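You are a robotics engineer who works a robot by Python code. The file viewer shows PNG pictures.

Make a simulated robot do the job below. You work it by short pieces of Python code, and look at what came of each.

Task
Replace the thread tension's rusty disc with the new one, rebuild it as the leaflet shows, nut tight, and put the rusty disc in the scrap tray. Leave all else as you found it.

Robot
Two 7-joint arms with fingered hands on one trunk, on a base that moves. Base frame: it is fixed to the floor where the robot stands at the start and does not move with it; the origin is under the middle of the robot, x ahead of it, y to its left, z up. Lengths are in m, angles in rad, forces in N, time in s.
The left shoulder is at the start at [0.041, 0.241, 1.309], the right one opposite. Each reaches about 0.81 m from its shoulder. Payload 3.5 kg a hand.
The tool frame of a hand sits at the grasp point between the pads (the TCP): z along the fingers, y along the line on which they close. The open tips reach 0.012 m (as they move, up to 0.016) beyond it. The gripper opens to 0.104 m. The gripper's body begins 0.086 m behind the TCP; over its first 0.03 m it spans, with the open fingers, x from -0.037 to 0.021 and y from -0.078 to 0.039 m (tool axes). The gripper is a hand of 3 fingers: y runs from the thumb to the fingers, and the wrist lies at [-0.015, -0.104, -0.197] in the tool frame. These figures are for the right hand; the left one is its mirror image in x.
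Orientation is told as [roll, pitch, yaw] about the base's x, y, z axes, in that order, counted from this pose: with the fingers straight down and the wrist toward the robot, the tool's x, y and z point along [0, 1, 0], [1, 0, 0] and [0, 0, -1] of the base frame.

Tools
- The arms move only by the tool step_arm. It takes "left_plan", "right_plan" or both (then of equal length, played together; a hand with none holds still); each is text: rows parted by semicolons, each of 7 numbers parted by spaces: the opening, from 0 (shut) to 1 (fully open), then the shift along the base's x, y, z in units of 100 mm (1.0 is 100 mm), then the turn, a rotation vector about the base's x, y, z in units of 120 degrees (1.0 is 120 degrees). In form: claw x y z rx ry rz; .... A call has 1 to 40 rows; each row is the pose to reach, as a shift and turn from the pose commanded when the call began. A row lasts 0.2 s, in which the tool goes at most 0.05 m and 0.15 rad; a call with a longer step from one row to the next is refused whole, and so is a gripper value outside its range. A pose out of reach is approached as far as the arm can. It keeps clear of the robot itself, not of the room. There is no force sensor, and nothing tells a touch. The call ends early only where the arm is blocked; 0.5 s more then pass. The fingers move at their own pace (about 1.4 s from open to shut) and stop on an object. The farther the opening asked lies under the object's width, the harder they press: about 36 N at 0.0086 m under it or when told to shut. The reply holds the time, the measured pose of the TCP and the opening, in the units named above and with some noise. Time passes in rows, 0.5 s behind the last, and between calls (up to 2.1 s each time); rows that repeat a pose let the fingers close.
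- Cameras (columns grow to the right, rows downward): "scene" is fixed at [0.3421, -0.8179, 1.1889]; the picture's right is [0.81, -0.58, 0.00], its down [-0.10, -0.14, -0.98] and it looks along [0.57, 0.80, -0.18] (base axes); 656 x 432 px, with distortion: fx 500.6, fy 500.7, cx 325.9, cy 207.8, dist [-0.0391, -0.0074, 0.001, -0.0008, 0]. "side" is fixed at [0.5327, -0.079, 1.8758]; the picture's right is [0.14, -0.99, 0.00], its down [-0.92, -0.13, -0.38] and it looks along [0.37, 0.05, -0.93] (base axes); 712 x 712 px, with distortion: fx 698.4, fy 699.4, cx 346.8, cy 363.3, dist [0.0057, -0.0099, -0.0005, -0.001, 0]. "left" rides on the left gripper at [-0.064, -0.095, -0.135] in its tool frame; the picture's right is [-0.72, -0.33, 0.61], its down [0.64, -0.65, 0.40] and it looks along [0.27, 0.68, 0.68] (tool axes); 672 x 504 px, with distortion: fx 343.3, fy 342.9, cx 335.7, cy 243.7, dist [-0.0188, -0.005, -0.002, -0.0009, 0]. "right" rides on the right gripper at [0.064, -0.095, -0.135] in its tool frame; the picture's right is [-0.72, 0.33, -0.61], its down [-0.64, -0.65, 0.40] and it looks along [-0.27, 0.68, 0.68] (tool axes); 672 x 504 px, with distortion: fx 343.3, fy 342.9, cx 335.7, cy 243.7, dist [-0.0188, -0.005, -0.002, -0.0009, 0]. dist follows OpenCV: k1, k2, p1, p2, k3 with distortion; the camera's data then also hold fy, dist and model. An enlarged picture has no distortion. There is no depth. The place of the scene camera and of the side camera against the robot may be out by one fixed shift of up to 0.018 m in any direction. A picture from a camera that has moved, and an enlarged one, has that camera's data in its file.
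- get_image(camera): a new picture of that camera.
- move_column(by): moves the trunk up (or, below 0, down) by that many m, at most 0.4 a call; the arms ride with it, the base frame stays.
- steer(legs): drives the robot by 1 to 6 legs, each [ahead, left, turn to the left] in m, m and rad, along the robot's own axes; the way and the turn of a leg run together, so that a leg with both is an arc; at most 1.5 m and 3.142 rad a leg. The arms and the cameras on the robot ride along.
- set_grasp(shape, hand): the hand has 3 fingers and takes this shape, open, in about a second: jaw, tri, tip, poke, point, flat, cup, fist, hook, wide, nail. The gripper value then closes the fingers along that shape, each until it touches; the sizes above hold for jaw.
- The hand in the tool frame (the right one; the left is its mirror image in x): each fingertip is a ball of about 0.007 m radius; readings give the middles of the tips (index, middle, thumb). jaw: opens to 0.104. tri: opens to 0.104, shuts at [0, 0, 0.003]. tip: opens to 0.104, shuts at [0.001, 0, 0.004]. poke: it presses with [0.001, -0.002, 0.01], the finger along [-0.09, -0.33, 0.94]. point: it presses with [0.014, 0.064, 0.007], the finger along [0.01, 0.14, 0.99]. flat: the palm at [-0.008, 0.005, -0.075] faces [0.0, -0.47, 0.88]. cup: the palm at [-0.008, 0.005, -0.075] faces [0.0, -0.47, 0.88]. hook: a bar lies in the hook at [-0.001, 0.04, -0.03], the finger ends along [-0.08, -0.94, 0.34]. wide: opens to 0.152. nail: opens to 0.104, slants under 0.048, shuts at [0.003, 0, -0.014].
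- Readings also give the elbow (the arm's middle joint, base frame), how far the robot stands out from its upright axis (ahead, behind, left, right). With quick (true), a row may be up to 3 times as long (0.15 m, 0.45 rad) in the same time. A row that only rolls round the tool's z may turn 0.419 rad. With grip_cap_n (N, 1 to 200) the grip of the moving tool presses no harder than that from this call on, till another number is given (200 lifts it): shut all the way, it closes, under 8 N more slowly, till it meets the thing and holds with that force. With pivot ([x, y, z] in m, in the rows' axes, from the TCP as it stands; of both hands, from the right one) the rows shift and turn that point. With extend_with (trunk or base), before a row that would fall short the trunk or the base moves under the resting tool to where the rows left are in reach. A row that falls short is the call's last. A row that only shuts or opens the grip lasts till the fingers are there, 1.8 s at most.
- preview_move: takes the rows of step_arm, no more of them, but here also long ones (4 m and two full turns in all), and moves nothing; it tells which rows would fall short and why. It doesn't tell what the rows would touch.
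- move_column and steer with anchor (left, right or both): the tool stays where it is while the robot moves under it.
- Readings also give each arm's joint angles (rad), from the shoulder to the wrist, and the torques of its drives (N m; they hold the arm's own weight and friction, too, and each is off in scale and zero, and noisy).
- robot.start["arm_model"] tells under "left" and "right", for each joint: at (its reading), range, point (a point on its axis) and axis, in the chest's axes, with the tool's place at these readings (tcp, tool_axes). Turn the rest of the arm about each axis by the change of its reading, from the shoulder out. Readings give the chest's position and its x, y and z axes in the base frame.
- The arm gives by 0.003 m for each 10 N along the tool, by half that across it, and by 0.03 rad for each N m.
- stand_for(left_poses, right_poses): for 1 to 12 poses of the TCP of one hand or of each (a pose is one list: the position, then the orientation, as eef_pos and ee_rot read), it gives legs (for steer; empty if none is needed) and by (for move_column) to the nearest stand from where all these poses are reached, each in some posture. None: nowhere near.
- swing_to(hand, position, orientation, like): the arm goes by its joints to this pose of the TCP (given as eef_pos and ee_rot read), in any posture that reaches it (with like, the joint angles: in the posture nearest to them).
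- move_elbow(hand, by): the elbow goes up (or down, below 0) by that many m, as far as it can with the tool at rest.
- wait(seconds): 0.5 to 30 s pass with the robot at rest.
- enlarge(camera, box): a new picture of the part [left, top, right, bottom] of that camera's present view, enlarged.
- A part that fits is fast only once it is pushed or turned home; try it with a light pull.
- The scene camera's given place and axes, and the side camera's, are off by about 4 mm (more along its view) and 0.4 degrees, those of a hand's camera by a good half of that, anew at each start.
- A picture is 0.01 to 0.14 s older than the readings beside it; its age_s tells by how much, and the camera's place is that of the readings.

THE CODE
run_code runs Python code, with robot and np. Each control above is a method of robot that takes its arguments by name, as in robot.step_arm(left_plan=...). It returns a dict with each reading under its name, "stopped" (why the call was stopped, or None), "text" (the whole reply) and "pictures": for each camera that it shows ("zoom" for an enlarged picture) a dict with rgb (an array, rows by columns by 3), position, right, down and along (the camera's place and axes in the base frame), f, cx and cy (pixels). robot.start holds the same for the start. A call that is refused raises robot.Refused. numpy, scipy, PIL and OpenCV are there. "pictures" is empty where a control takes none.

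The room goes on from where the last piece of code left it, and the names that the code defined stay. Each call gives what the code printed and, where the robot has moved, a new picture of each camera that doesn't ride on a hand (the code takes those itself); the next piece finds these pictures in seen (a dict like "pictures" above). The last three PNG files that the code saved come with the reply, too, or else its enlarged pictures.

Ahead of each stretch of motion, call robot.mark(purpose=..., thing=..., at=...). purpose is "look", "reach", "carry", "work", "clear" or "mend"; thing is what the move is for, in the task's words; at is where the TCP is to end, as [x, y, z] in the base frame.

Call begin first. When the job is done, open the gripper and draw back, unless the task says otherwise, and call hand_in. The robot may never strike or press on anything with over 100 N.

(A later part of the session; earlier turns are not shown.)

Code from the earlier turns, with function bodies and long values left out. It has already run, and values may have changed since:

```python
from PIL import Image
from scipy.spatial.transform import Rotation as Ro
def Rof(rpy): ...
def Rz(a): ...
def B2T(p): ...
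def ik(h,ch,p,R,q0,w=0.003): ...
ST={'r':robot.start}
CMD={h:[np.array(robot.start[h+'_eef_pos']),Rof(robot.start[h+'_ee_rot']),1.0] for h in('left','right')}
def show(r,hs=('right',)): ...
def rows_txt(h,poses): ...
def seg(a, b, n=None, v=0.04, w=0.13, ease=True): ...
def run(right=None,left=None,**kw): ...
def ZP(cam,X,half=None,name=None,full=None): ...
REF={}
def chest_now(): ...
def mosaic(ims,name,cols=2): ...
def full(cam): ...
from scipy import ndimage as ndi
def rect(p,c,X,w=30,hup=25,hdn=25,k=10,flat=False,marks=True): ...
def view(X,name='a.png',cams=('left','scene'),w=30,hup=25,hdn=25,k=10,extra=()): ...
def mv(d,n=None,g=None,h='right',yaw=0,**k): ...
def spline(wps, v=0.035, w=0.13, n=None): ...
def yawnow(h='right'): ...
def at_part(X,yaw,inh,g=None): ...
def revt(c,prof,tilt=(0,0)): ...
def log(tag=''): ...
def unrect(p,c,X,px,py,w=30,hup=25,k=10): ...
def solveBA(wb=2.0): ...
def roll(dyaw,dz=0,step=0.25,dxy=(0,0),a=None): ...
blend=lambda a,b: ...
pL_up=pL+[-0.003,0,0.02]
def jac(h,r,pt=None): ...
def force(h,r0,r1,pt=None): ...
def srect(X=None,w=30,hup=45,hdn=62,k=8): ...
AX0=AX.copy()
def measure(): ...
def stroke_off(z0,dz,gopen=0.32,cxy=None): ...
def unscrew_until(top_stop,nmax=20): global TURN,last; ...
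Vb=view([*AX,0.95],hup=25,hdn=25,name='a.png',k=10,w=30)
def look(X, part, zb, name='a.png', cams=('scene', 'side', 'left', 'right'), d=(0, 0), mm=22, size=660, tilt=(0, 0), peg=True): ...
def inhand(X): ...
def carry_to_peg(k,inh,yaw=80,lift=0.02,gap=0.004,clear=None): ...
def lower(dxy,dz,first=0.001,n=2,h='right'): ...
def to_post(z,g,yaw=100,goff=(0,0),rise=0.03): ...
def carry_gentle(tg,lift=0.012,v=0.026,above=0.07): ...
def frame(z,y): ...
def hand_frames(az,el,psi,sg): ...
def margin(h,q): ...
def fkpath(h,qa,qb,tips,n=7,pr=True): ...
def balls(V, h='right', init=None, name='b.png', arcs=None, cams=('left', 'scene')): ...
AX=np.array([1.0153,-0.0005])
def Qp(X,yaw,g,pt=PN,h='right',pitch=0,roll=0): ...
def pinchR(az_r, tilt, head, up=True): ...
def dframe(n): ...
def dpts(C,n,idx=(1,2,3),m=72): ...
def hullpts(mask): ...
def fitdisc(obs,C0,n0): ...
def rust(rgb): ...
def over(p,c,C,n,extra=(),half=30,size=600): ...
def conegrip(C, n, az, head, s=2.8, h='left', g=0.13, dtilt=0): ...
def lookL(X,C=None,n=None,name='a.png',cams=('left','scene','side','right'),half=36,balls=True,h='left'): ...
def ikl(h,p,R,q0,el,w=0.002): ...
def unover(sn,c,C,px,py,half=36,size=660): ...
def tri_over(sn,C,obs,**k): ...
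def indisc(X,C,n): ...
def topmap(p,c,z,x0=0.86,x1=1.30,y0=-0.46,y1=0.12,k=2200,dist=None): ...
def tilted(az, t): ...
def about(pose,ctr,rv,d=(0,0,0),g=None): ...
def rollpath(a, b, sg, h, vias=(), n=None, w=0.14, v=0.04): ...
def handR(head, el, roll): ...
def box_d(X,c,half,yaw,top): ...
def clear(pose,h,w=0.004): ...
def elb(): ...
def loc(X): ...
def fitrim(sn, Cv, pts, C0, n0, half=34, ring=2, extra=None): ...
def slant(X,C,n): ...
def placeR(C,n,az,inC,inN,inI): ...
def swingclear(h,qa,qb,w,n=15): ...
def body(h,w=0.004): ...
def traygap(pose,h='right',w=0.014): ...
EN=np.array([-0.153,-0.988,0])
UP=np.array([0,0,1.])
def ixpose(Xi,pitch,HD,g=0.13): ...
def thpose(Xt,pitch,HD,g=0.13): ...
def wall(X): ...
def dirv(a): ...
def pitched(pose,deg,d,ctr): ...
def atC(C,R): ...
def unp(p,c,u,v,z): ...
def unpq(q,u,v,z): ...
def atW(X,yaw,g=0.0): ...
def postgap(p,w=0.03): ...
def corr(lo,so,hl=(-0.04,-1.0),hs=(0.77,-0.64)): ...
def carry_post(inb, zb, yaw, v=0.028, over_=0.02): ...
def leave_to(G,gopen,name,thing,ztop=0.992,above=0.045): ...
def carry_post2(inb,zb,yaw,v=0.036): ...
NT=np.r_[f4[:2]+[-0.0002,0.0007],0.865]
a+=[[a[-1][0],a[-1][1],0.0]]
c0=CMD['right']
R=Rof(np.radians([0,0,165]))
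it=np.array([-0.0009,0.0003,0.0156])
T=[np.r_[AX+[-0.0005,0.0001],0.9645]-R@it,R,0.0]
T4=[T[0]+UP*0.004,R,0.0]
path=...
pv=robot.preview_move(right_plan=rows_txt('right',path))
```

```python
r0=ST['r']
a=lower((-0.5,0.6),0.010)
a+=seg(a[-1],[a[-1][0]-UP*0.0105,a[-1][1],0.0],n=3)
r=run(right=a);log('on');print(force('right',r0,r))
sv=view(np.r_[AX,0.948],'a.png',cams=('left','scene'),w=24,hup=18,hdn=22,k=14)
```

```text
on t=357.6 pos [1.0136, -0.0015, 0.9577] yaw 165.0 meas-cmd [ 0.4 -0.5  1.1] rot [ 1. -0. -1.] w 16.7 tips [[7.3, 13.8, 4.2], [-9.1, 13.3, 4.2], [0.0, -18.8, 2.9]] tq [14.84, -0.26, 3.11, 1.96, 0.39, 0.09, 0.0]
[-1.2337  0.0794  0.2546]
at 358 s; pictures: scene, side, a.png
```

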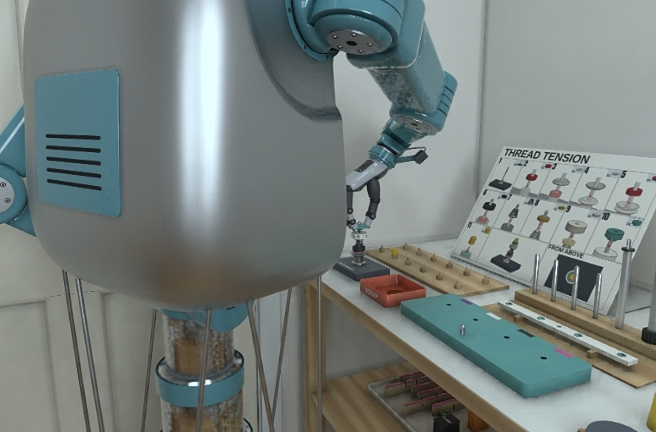

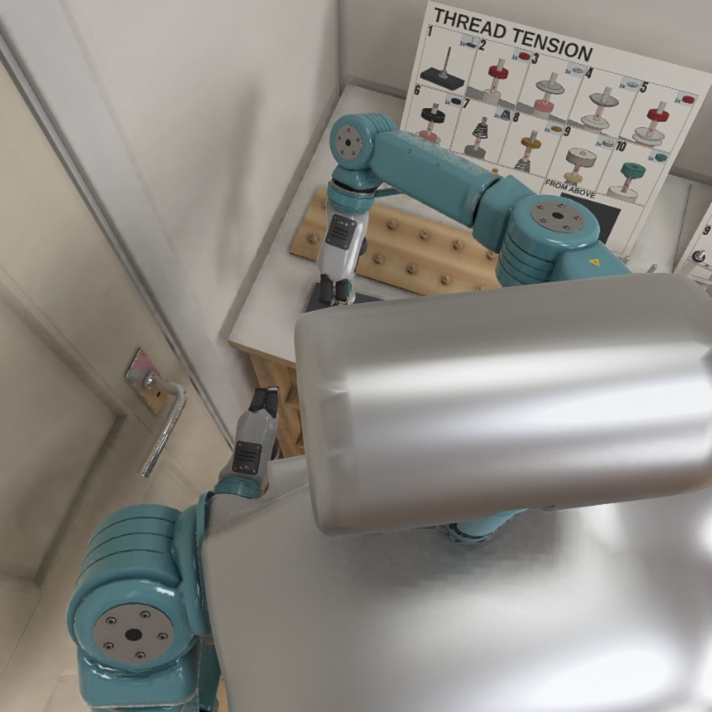

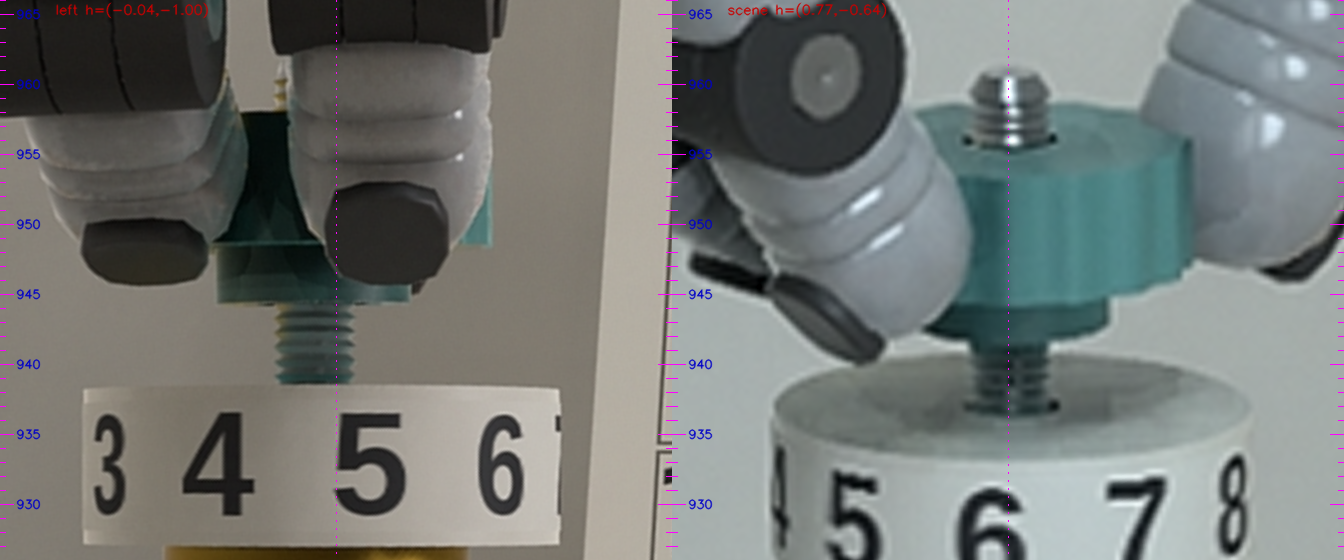

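```python
RLh=Rof(np.radians([13,-4,-2]));print(pL_up)
pLu=np.array([0.9069,0.0449,0.8665])
tipsF=np.array([[-0.0116,0.0961,-0.0248],[0.0105,0.1066,-0.0193],[-0.0394,0.0573,-0.0472]])
qn=np.array(ST['r']['left_joint angles']);print(qn,elb())
ql=np.array([-0.116,0.091,-0.549,2.035,-0.35,-1.168,0.151])
res=ik('left',chest_now(),pLu,RLh,ql);print(res)
out=fkpath('left',qn,res[0],tipsF)
for t in tipsF:
    X=pLu+RLh@t;v=X[:2]-AX;print(np.round(X,4),'along base',round(-(v@EN[:2])*1000,1),'across',round((v@np.array([0.988,-0.153]))*1000,1))
print(B2T(np.r_[AX,0.9]))
print(type(REF), REF.keys() if isinstance(REF,dict) else getattr(REF,'shape',None))
rb=Vb['r'];print(rb['left_eef_pos'],rb['left_ee_rot'],rb['left_joint angles'],rb['left_joint torques'])
```

```text
[0.9069 0.0469 0.8665]
[-0.693  0.227 -0.209  2.061 -0.093  0.202  0.108] [0.3374 0.1547 1.0699]
(array([-0.1173,  0.0823, -0.5565,  2.041 , -0.3628, -1.1784,  0.1516]), np.float64(1.6414873135954677e-06), array([[0.5234, 0.1914, 1.3074],
       [0.4933, 0.1853, 1.0059],
       [0.7687, 0.1748, 1.0544]]))
0.0 elb [0.335 0.155 1.073] wr [0.588 0.212 0.966] cam [0.654 0.144 0.931] tips [0.85  0.236 0.999] [0.857 0.26  1.003] [0.814 0.201 0.985]
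0.17 elb [0.359 0.159 1.055] wr [0.622 0.207 0.973] cam [0.682 0.139 0.93 ] tips [0.886 0.23  0.97 ] [0.894 0.253 0.973] [0.848 0.194 0.962]
0.33 elb [0.383 0.163 1.04 ] wr [0.655 0.202 0.983] cam [0.709 0.134 0.933] tips [0.917 0.223 0.945] [0.925 0.247 0.947] [0.878 0.188 0.942]
0.5 elb [0.41  0.168 1.028] wr [0.686 0.197 0.997] cam [0.733 0.129 0.939] tips [0.941 0.219 0.924] [0.949 0.242 0.925] [0.902 0.184 0.926]
0.67 elb [0.437 0.173 1.018] wr [0.716 0.19  1.014] cam [0.756 0.124 0.949] tips [0.959 0.217 0.909] [0.967 0.241 0.909] [0.921 0.181 0.915]
0.83 elb [0.465 0.179 1.01 ] wr [0.744 0.183 1.033] cam [0.776 0.12  0.961] tips [0.971 0.218 0.899] [0.978 0.242 0.899] [0.934 0.181 0.909]
1.0 elb [0.493 0.185 1.006] wr [0.769 0.175 1.054] cam [0.794 0.115 0.977] tips [0.976 0.222 0.895] [0.983 0.246 0.895] [0.942 0.184 0.908]
[1.0006 0.0247 0.8947] along base 22.7 across -18.4
[1.0119 0.0471 0.8951] along base 46.5 across -10.6
[ 0.9597 -0.006   0.9075] along base -13.9 across -54.1
[0.9954 0.2002 0.9   ]
<class 'dict'> dict_keys([('n1', 'scene'), ('n1', 'side'), ('f1', 'scene'), ('f1', 'side'), ('n2', 'scene'), ('n2', 'side'), ('f2', 'scene'), ('f2', 'side'), ('n3', 'scene'), ('n3', 'side'), ('f3', 'scene'), ('f3', 'side'), ('n4', 'scene'), ('n4', 'side'), ('f4', 'scene'), ('f4', 'side'), ('n5', 'scene'), ('n5', 'side'), ('f5', 'scene'), ('f5', 'side'), ('n6', 'scene'), ('n6', 'side'), ('f6', 'scene'), ('f6', 'side'), ('post', 'scene'), ('post', 'side'), ('base', 'scene'), ('base', 'side'), 'L0', 'R0', 'R0b', 'scrapS', 'scrapD'])
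[0.9116, 0.0465, 0.8406] [0.219, -0.1, -0.038] [-0.019, 0.241, -0.7, 1.946, -0.349, -1.112, 0.4] [-1.64, 2.22, -0.76, -3.01, 1.4, -2.38, -0.35]
at 358 s; pictures: none, as the robot has not moved
```

```python
robot.mark(purpose='reach',thing='base of the thread tension (to steady it)',at=[0.9069,0.0449,0.8375])
r=robot.set_grasp(shape='flat',hand='left');ST['r']=r;print(r['left_fingertips'],r['left_eef_pos'],r['stopped'])
r=robot.swing_to(hand='left',position=[float(x) for x in pLu],orientation=[float(x) for x in np.radians([13,-4,-2])],like=[float(x) for x in res[0]]);ST['r']=r
CMD['left']=[pLu.copy(),RLh.copy(),1.0];show(r,('left','right'));rL0=r
sv=view(np.r_[AX[0]-0.005,AX[1]+0.02,0.90],'a.png',cams=('scene',),w=60,hup=70,hdn=50,k=6,extra=('side','left'))
```

```text
[[-0.0087, 0.0922, -0.0203], [0.0111, 0.0989, -0.0119], [-0.0468, 0.054, -0.0462]] [0.8353, 0.0747, 0.9122] None
t 360.6 stopped None
left pos [0.9067, 0.0444, 0.8664] cmd [0.9069 0.0449 0.8665] rot [0.231, -0.07, -0.036] w 0.0002 
  tips [[-0.0117, 0.0979, -0.0256], [0.0113, 0.1062, -0.0188], [-0.0404, 0.0568, -0.0472]] 
  q [-0.115, 0.091, -0.56, 2.04, -0.36, -1.178, 0.157] tq [3.88, -2.2, -0.73, 4.34, -0.17, 0.65, -0.03] elbowT [0.493 0.189 1.007]
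right pos [1.0137, -0.0016, 0.9577] cmd [ 1.0132 -0.001   0.9566] rot [-0.001, 0.0, 2.879] w 0.0167 
  tips [[0.0073, 0.0138, 0.0042], [-0.0091, 0.0133, 0.0042], [0.0, -0.0188, 0.0029]] 
  q [1.288, -0.087, -1.415, 0.611, 1.84, -1.599, -1.904] tq [14.96, -0.89, 2.9, 1.38, 0.39, 0.08, -0.07] elbowT [ 0.978 -0.042  1.212]
at 361 s; pictures: scene, side, a.png
```

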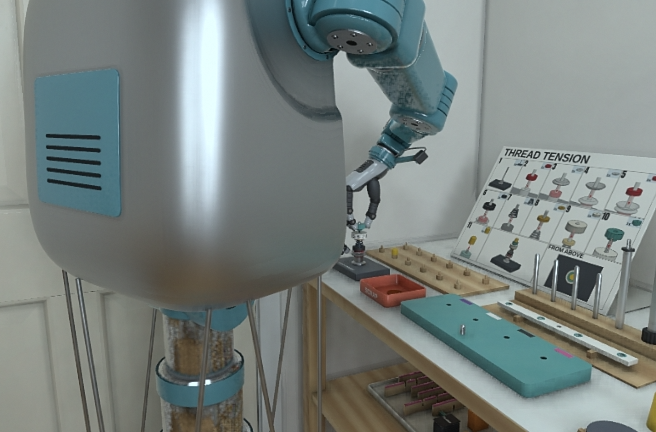

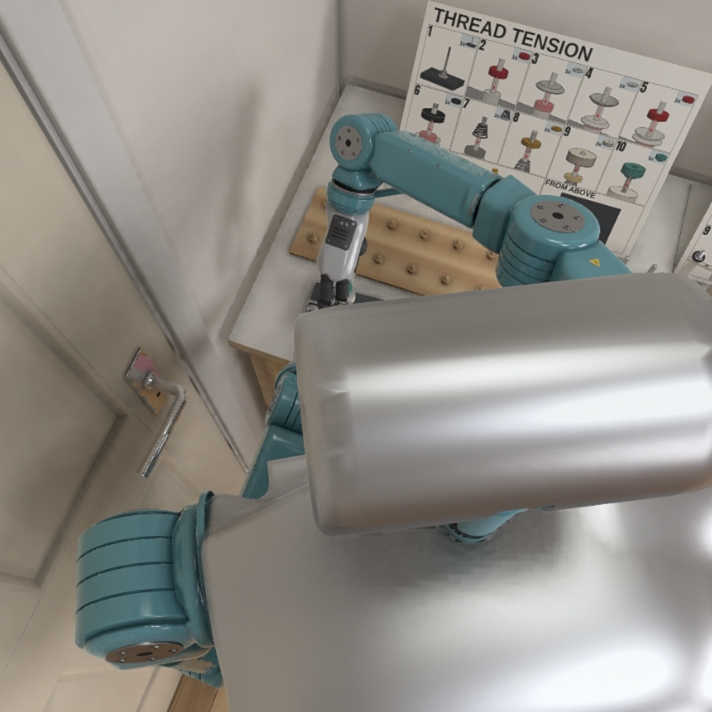

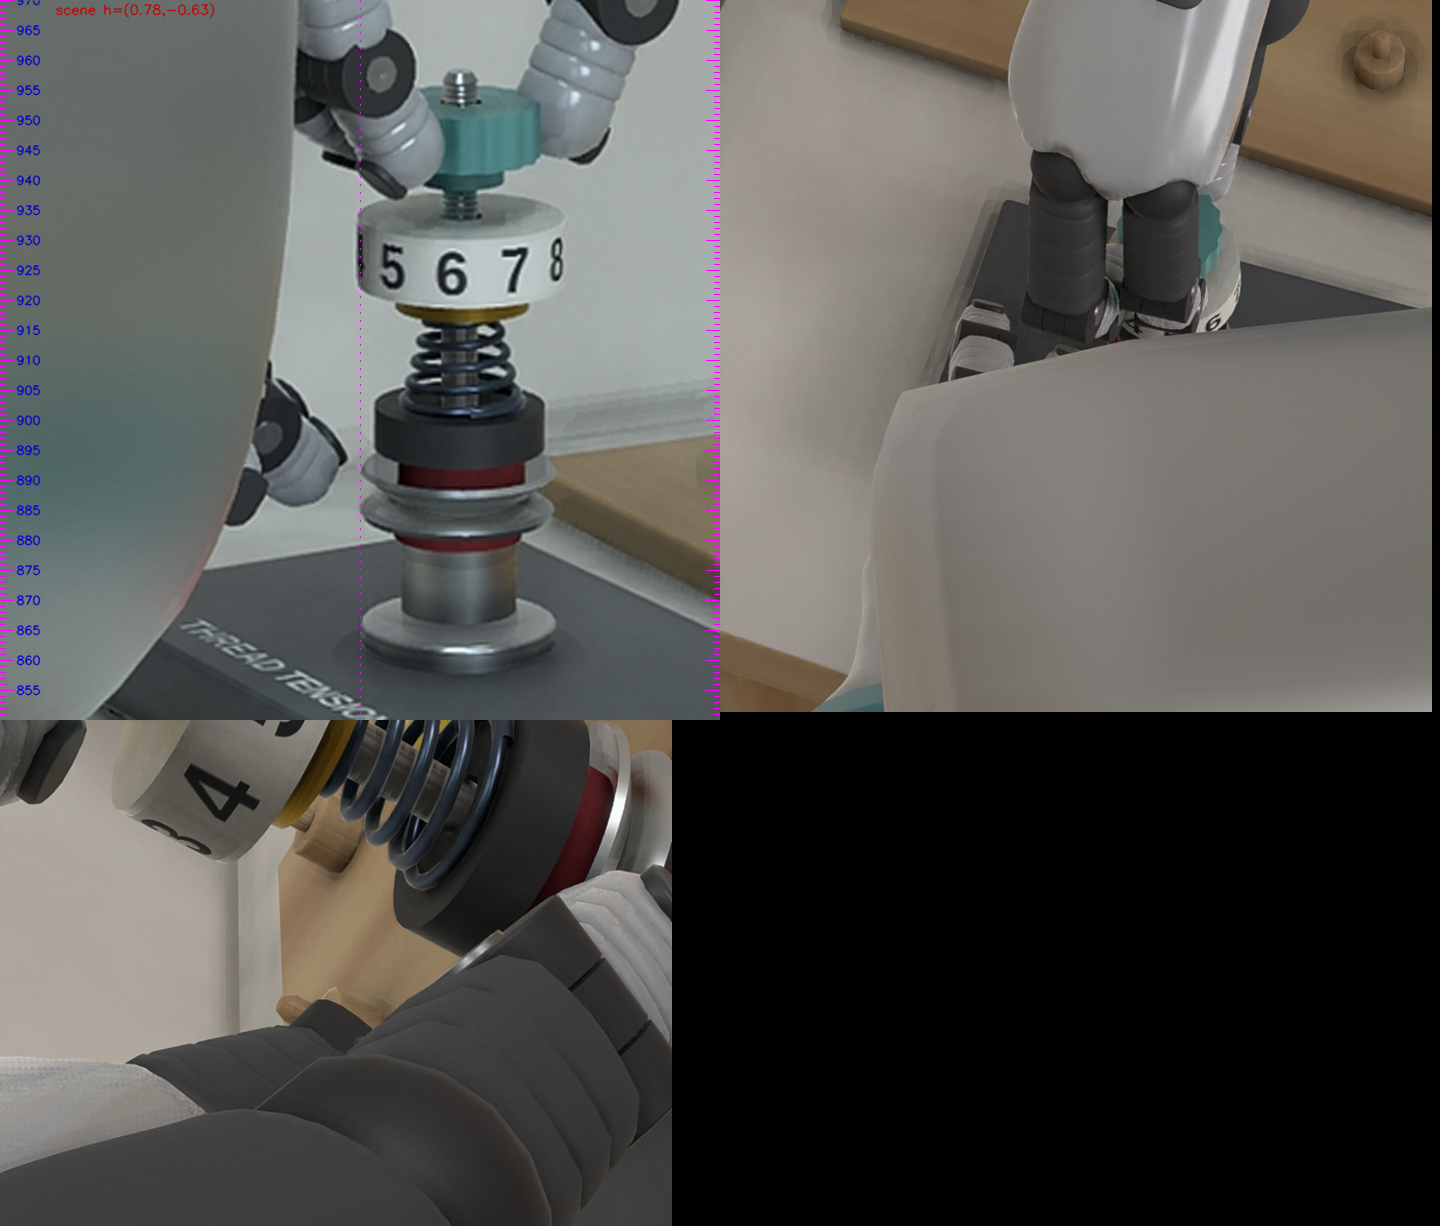

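```python
robot.mark(purpose='work',thing='base of the thread tension (hold it steady)',at=[0.9069,0.0449,0.8305])
c=CMD['left'];l1=[c[0]-UP*0.024,c[1],1.0];l2=[c[0]-UP*0.0355,Ro.from_rotvec([0,0.035,0]).as_matrix()@c[1],1.0]
rR0=ST['r']
r=run(left=seg(c,l1,n=2,ease=False)+seg(l1,l2,n=3,ease=False));show(r,('left','right'))
print('left force',force('left',rL0,r),'right force',force('right',rR0,r))
sv=view(np.r_[AX,0.92],'a.png',cams=('scene',),w=45,hup=48,hdn=62,k=8,extra=('side',))
f=full('left');Image.fromarray(f['rgb']).save('b.png')
```

```text
t 362.1 stopped None
left pos [0.9088, 0.0431, 0.8388] cmd [0.9069 0.0449 0.831 ] rot [0.217, -0.083, -0.035] w 0.0002 
  tips [[-0.0115, 0.0984, -0.029], [0.0128, 0.1091, -0.0229], [-0.0404, 0.0568, -0.0472]] 
  q [-0.042, 0.209, -0.674, 1.944, -0.353, -1.119, 0.36] tq [0.4, 0.39, -0.62, 0.0, 0.7, -0.73, -0.18] elbowT [0.493 0.224 1.009]
right pos [1.0128, -0.0018, 0.957] cmd [ 1.0132 -0.001   0.9566] rot [-0.001, 0.0, 2.879] w 0.0167 
  tips [[0.0073, 0.0138, 0.0042], [-0.0091, 0.0133, 0.0042], [0.0, -0.0188, 0.0029]] 
  q [1.288, -0.087, -1.415, 0.611, 1.84, -1.599, -1.904] tq [14.98, -1.18, 3.06, 1.86, 0.59, -0.11, 0.01] elbowT [ 0.978 -0.042  1.212]
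left force [ 1.0089 -0.8899 11.1382] right force [ 1.0299  0.286  -0.9642]
at 362 s; pictures: scene, side, a.png, b.png
```

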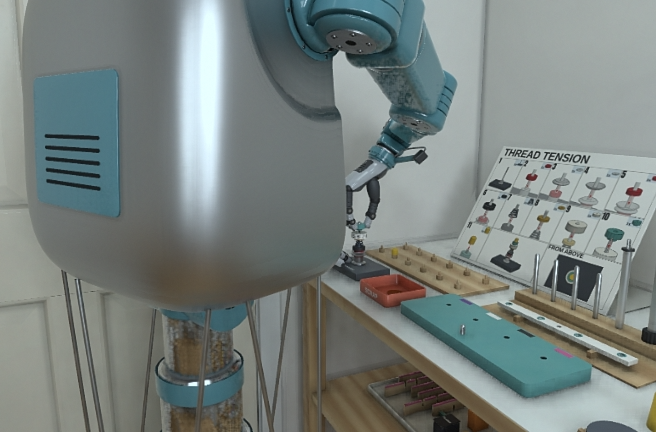

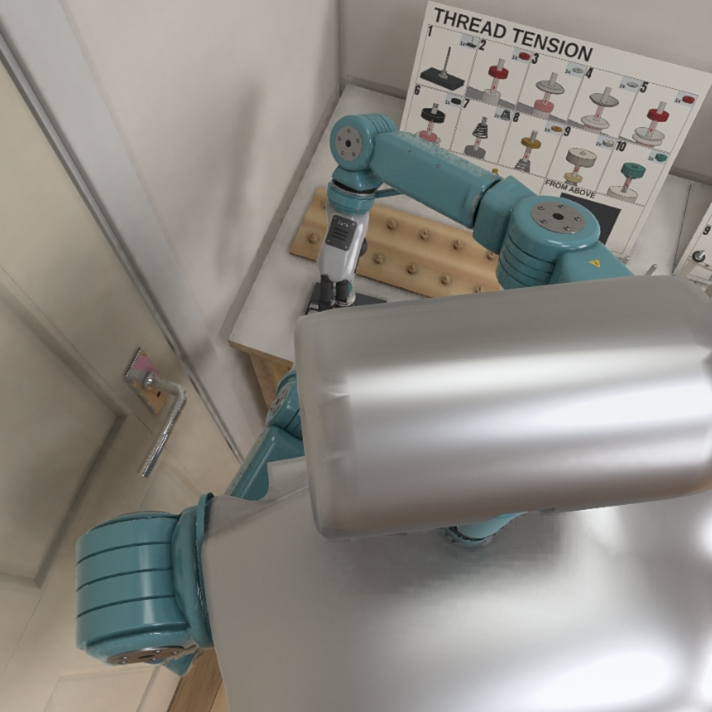

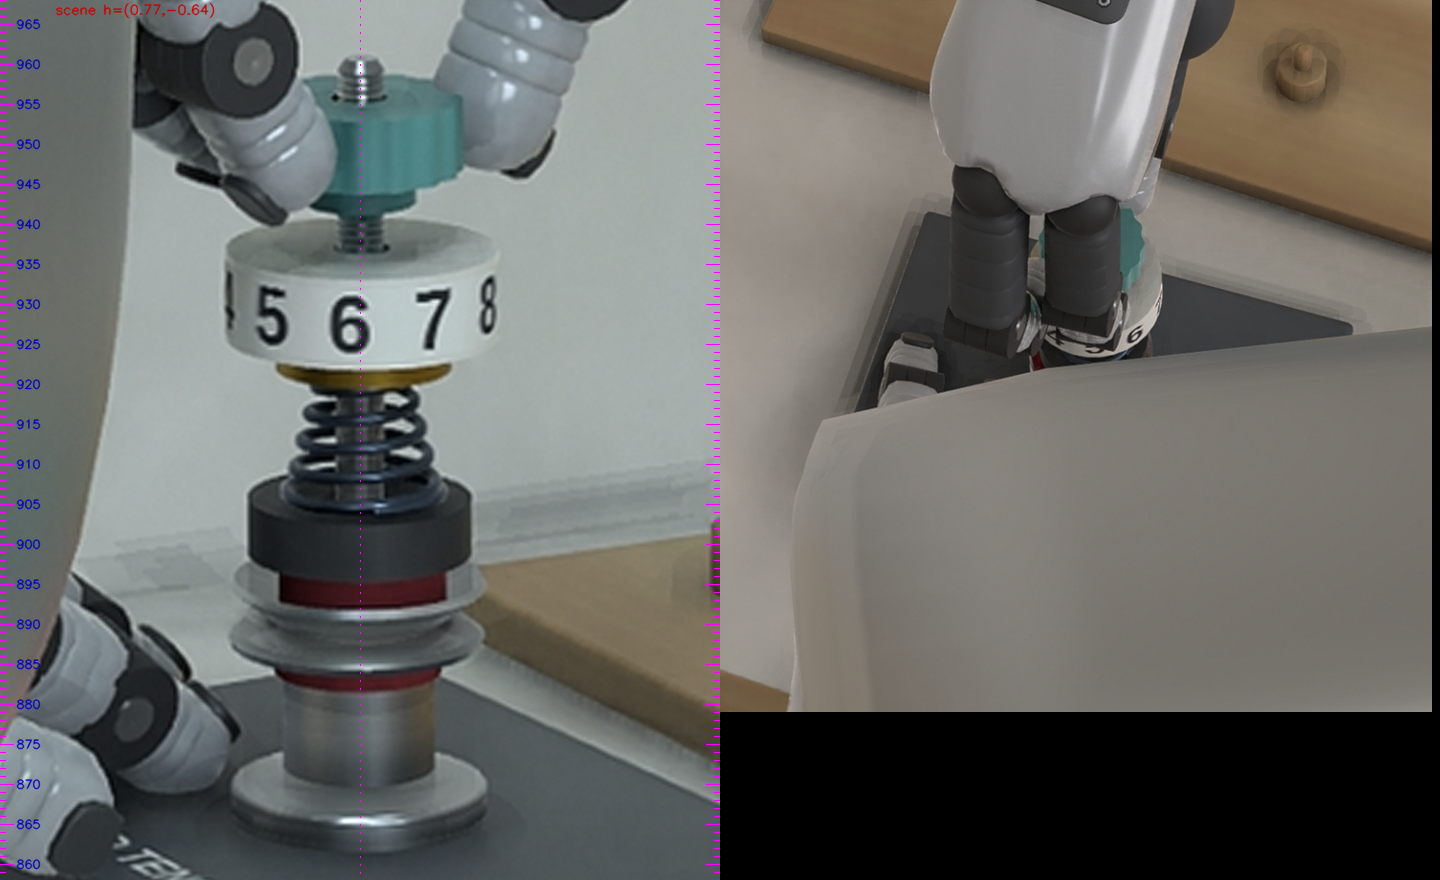

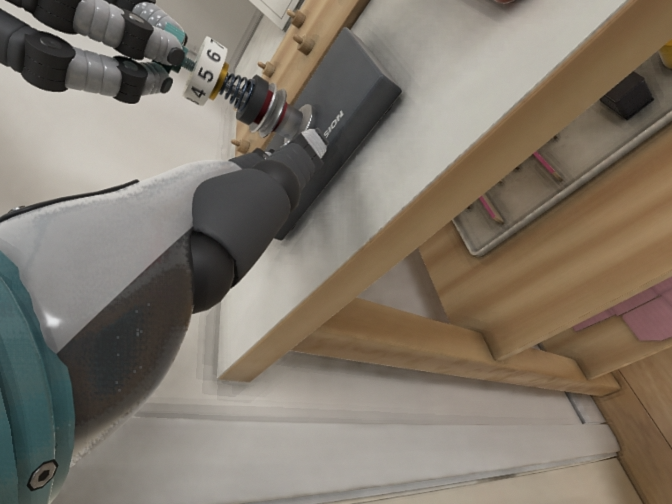

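```python
PV=np.r_[AX+[-0.00045,0.0001],0]
def turn(a,dyaw,dz,step=0.28,g=None,pv=None):
    pv=PV if pv is None else pv
    n=max(2,int(np.ceil(abs(np.radians(dyaw))/step+1)));inc=np.ones(n);inc[0]=inc[-1]=0.5;s_=np.cumsum(inc)/inc.sum()
    return [about(a,np.r_[pv[:2],a[0][2]],[0,0,np.radians(dyaw)*t],[0,0,dz*t],g) for t in s_]
robot.mark(purpose='work',thing='nut (screw it on)',at=[float(AX[0]),float(AX[1]),0.9525])
a=mv([0,0,-0.0012],n=1);a+=turn(a[-1],-180,-0.0007)
r=run(right=a);log('stroke1')
sv=view(np.r_[AX,0.948],'a.png',cams=('left','scene'),w=24,hup=18,hdn=22,k=14);print(measure())
```

```text
stroke1 t=365.5 pos [1.016, 0.0001, 0.9563] yaw -14.8 meas-cmd [-0.5 -0.1  1.6] rot [ 8. -2.  3.] w 16.9 tips [[8.6, 13.2, 3.8], [-9.8, 14.2, 2.9], [0.0, -18.8, 2.9]] tq [12.67, -4.91, 4.51, 4.19, -0.75, 0.9, 0.23]
{'dh': 1.75, 'dz': -0.5, 'score': 0.84, 'nut_top': np.float64(953.0)}
at 365 s; pictures: scene, side, a.png
```

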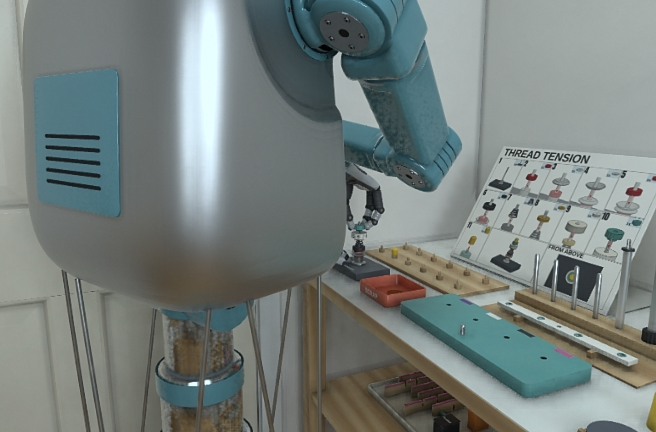

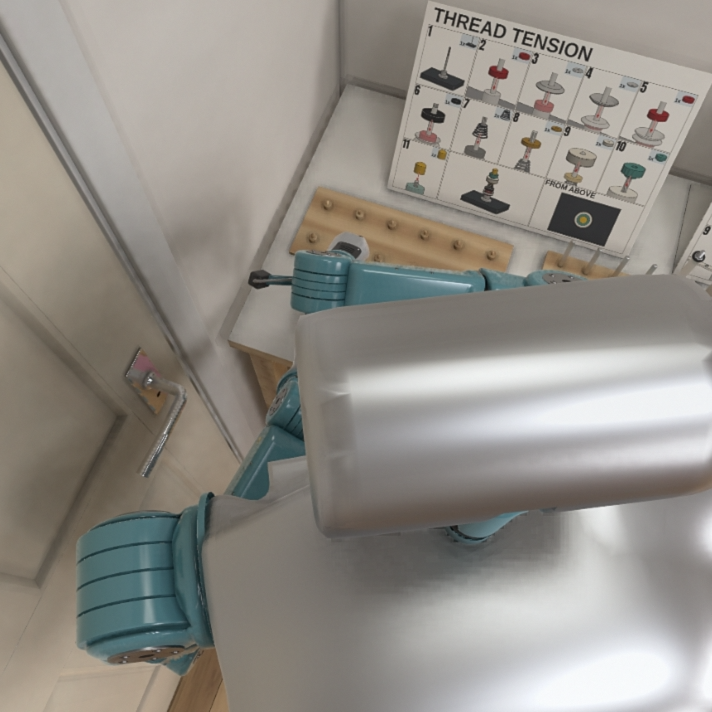

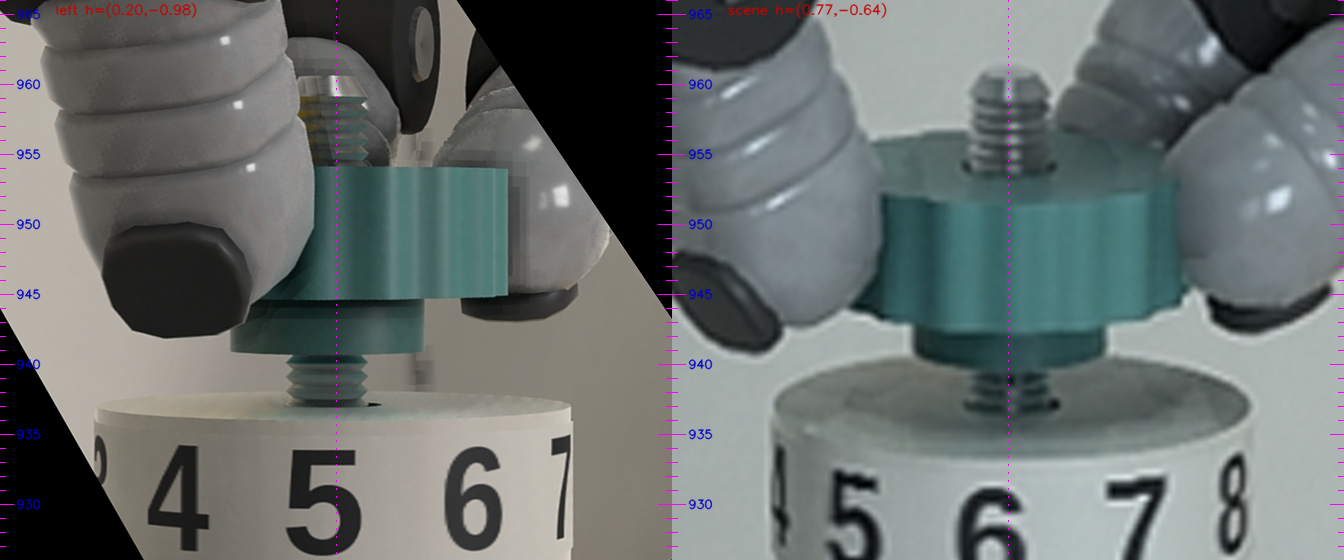

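```python
ref=REF[('post','scene')]
now=ZP('scene',np.r_[AX,0.92])
mosaic([rect(ref,'scene',np.r_[AX0,0.92],26,52,42,11),rect(now,'scene',np.r_[AX,0.92],26,52,42,11)],'a.png',2);print(AX0)
```

```text
[1.0149 0.0017]
at 365 s; pictures: a.png
```

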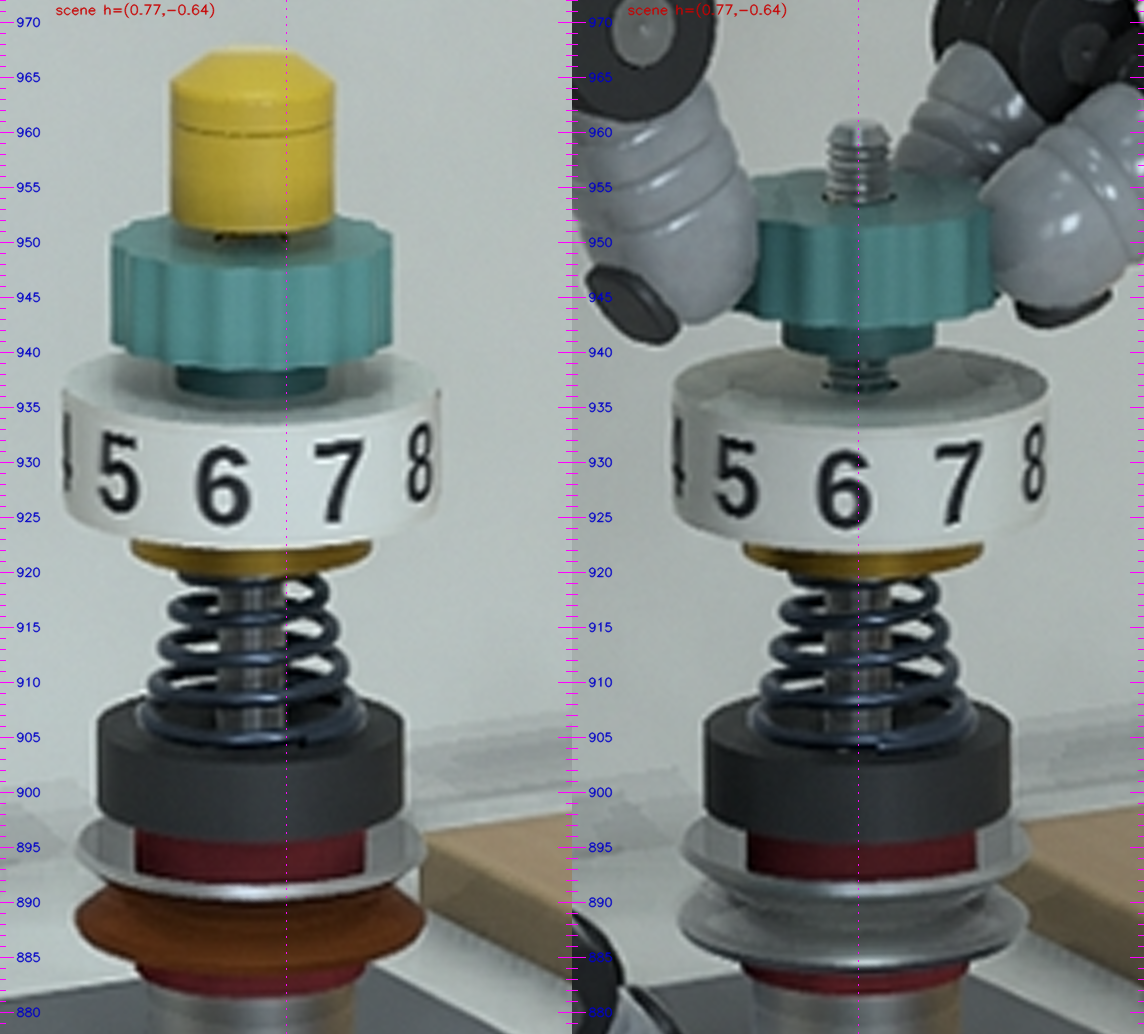

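```python
def nut_z():
    p=ZP('scene',np.r_[AX,0.945]);k=16;im=rect(p,'scene',np.r_[AX,0.945],20,20,15,k,marks=False).astype(float)
    # lower front edge of the nut's body and the post's tip, in the column about the axis
    col=im[:,int((20-3)*k):int((20+3)*k)].mean(1);g=ndi.gaussian_filter1d(col[:,1],2.0);d=np.gradient(g)
    z=965-np.arange(len(g))/k;m=(z<945)&(z>937.3)
    teal=(col[:,1]-col[:,0]>25)
    i=np.argmin(np.where(m&np.roll(teal,8),d,0))
    return round(z[i],2),im.astype(np.uint8)
def stroke_on(dyaw=-180,zmin=0.9526,gopen=0.32,step=0.30,y0=165):
    a=CMD['right'];rows=[[a[0].copy(),a[1].copy(),gopen]]
    rows+=turn(rows[-1],y0-yawnow(),max(zmin-a[0][2],0),step=0.37)
    rows+=[[rows[-1][0].copy(),rows[-1][1].copy(),0.0]]
    rows+=turn(rows[-1],dyaw,dyaw/360*0.001,step=step)
    return rows
z0,im0=nut_z();print(z0,yawnow())
r=run(right=stroke_on());log('stroke2')
z1,im1=nut_z();print(z1);mosaic([im0,im1],'a.png',2)
```

```text
942.31 -15.000000000000009
stroke2 t=372.7 pos [1.017, -0.0009, 0.9544] yaw -15.1 meas-cmd [ 0.5 -1.1  0.2] rot [ 8. -2. -1.] w 17.7 tips [[7.4, 12.8, 3.7], [-8.9, 12.8, 4.7], [-1.0, -19.7, 3.2]] tq [13.64, -3.71, 4.43, 3.48, -0.6, 0.45, 0.11]
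941.81
at 373 s; pictures: scene, side, a.png
```

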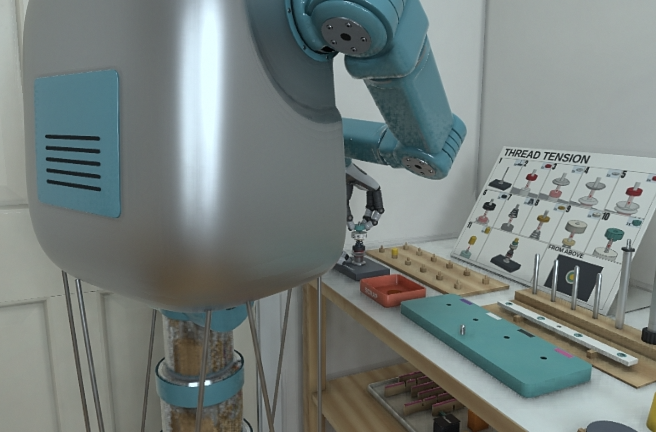

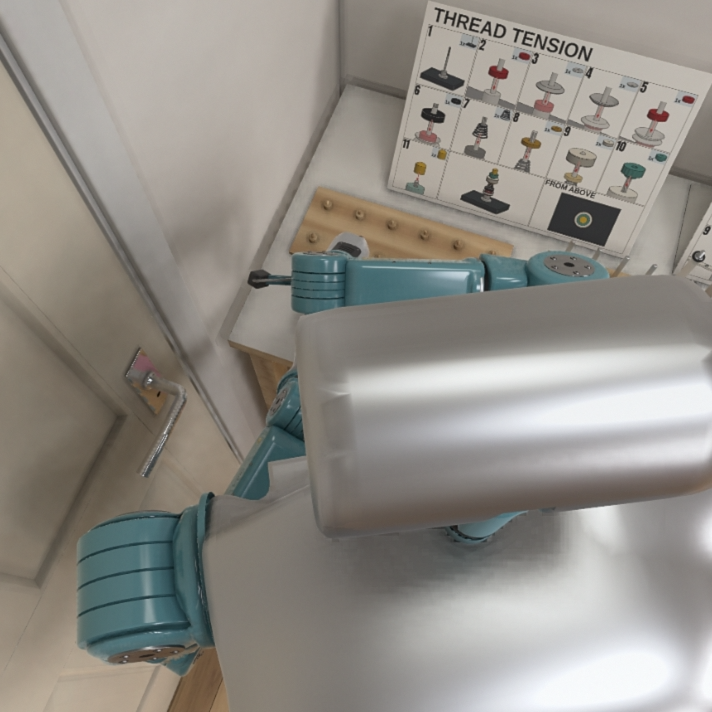

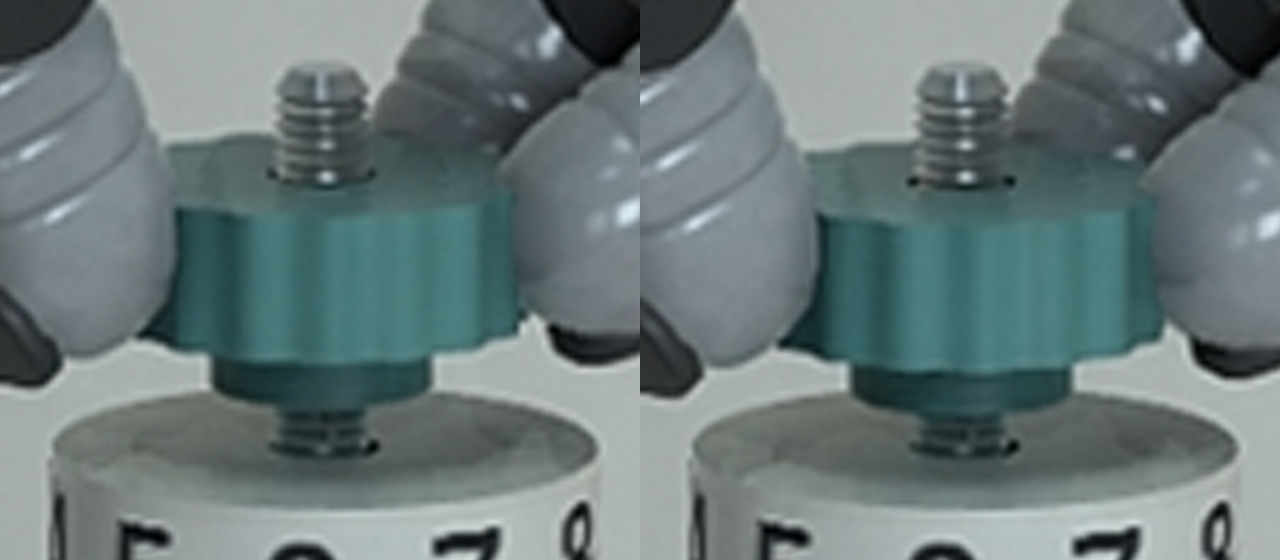

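```python
ims=[];zp=z1
for i in range(5):
    r=run(right=stroke_on());log('stroke%d'%(i+3))
    z,im=nut_z();ims.append(im);m=measure();print('  nut edge',z,'step',round(zp-z,2),'base',m['dh'],m['dz'],'left',r['left_eef_pos'],'elbow',r['right_elbow'])
    if abs(zp-z-0.5)>0.3 or abs(m['dh']-1.75)>1: break
    zp=z
mosaic(ims[-2:],'a.png',2)
```

```text
stroke3 t=380.0 pos [1.0161, -0.0015, 0.9543] yaw -14.8 meas-cmd [-0.4 -1.7  0.6] rot [-0.  3.  3.] w 13.1 tips [[9.4, 10.5, 3.8], [-9.6, 10.7, 4.0], [-1.6, -18.8, 2.8]] tq [11.57, -3.44, 4.61, 3.21, -0.18, 0.25, 0.05]
  nut edge 941.31 step 0.5 base 1.75 -0.375 left [0.9117, 0.0428, 0.8395] elbow [0.9418, -0.2688, 1.1571]
stroke4 t=387.4 pos [1.0176, -0.001, 0.9541] yaw -15.0 meas-cmd [ 1.1 -1.2  0.9] rot [ 6. -3. -0.] w 16.4 tips [[9.4, 10.7, 4.0], [-8.6, 13.0, 3.9], [-1.4, -20.1, 3.7]] tq [12.04, -2.9, 3.83, 2.72, 0.0, 0.1, -0.03]
  nut edge 940.75 step 0.56 base 1.75 -0.375 left [0.9116, 0.0427, 0.8396] elbow [0.9482, -0.2661, 1.1632]
stroke5 t=395.0 pos [1.0171, -0.0005, 0.9538] yaw -14.5 meas-cmd [ 0.6 -0.7  1.1] rot [ 11. -10.   9.] w 18.4 tips [[8.7, 11.5, 4.3], [-9.2, 13.9, 2.9], [-1.9, -20.1, 1.8]] tq [12.23, -4.05, 4.98, 3.36, -0.43, 0.64, 0.15]
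  nut edge 940.19 step 0.56 base 1.75 -0.375 left [0.9111, 0.0437, 0.8412] elbow [0.9448, -0.2666, 1.1557]
stroke6 t=402.6 pos [1.0164, 0.0001, 0.9528] yaw -14.6 meas-cmd [-0.1 -0.1  0.6] rot [  5. -10.   7.] w 16.0 tips [[8.1, 13.5, 4.5], [-8.3, 15.1, 3.8], [-0.9, -19.4, 3.4]] tq [13.71, -3.13, 5.03, 2.85, -0.78, 0.45, 0.2]
  nut edge 939.75 step 0.44 base 1.75 -0.375 left [0.9115, 0.0436, 0.8414] elbow [0.9351, -0.2671, 1.1461]
stroke7 t=409.7 pos [1.0162, 0.0, 0.9529] yaw -14.6 meas-cmd [-0.3 -0.2  0.8] rot [ 7. -5.  8.] w 17.2 tips [[9.6, 12.0, 4.1], [-9.3, 13.4, 3.6], [-1.1, -20.1, 3.1]] tq [13.49, -3.38, 5.44, 3.02, -0.94, 0.64, 0.22]
  nut edge 939.25 step 0.5 base 1.75 -0.375 left [0.9113, 0.0437, 0.8412] elbow [0.9409, -0.2662, 1.1563]
at 410 s; pictures: scene, side, a.png
```

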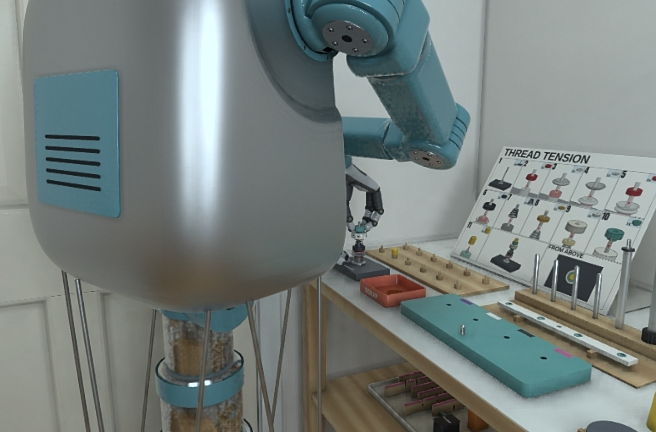

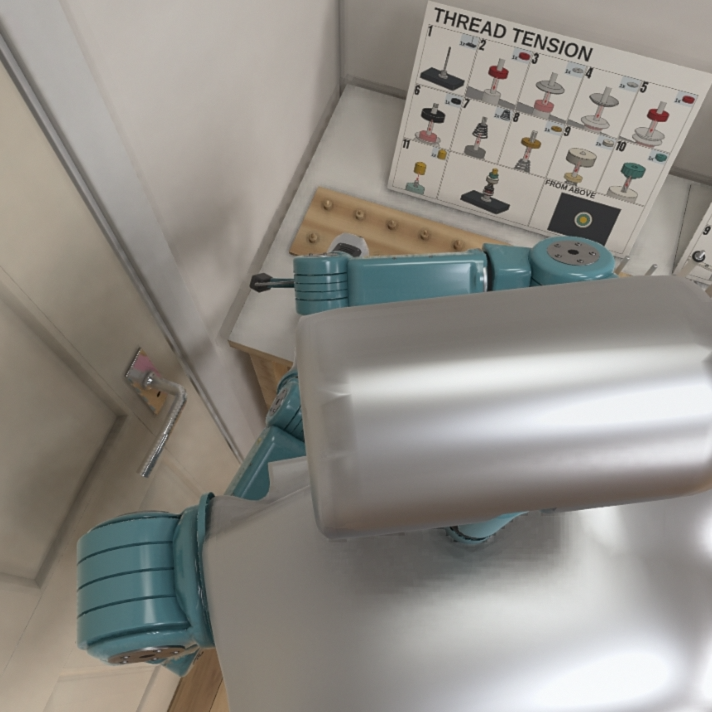

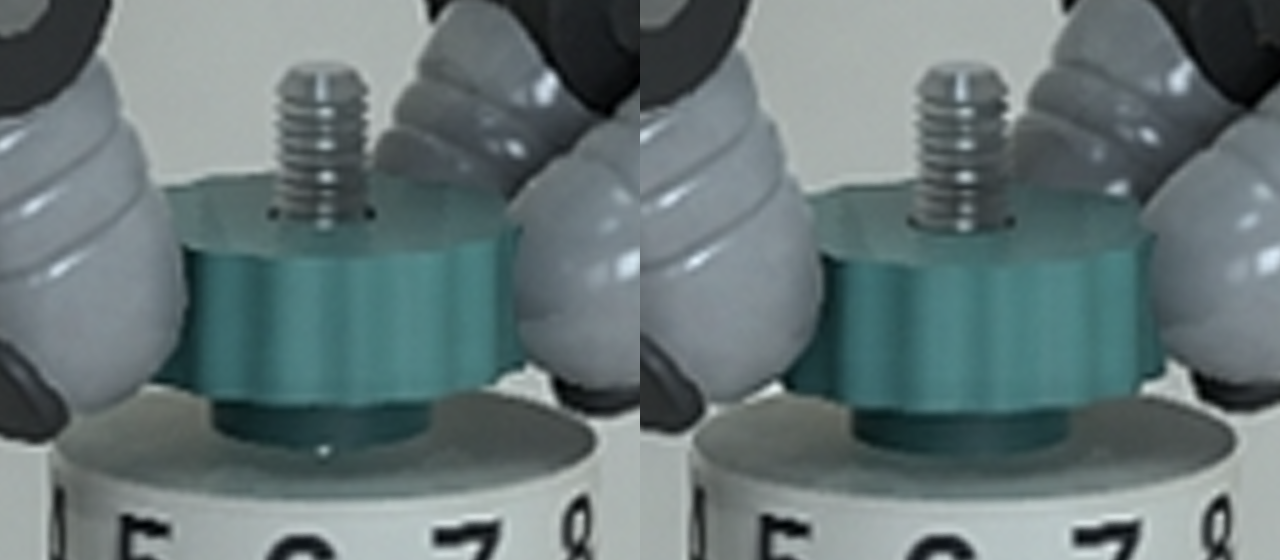

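```python
def basepic():
    p=ZP('scene',np.array([1.012,-0.03,0.862]));return rect(p,'scene',np.array([1.012,-0.03,0.862]),55,22,22,6,marks=False)
bp0=basepic()
r=run(right=stroke_on(zmin=0.9524));log('stroke8')
z,im=nut_z();m=measure();print('  nut edge',z,'step',round(zp-z,2),'base',m['dh'],m['dz']);zp=z
bp1=basepic()
sv=view(np.r_[AX,0.943],'a.png',cams=('left','scene'),w=22,hup=20,hdn=18,k=15)
mosaic([bp0,bp1],'b.png',2)
```

```text
stroke8 t=417.3 pos [1.0176, 0.001, 0.961] yaw -14.9 meas-cmd [1.1 0.8 9.1] rot [ 15. -13.   2.] w 11.8 tips [[7.4, 7.1, 1.5], [-8.4, 12.1, 4.1], [-2.0, -13.8, 2.5]] tq [6.44, -2.11, 1.07, 1.6, 1.18, 0.77, -0.02]
  nut edge 938.75 step 0.5 base 1.625 -0.375
at 417 s; pictures: scene, side, a.png, b.png
```

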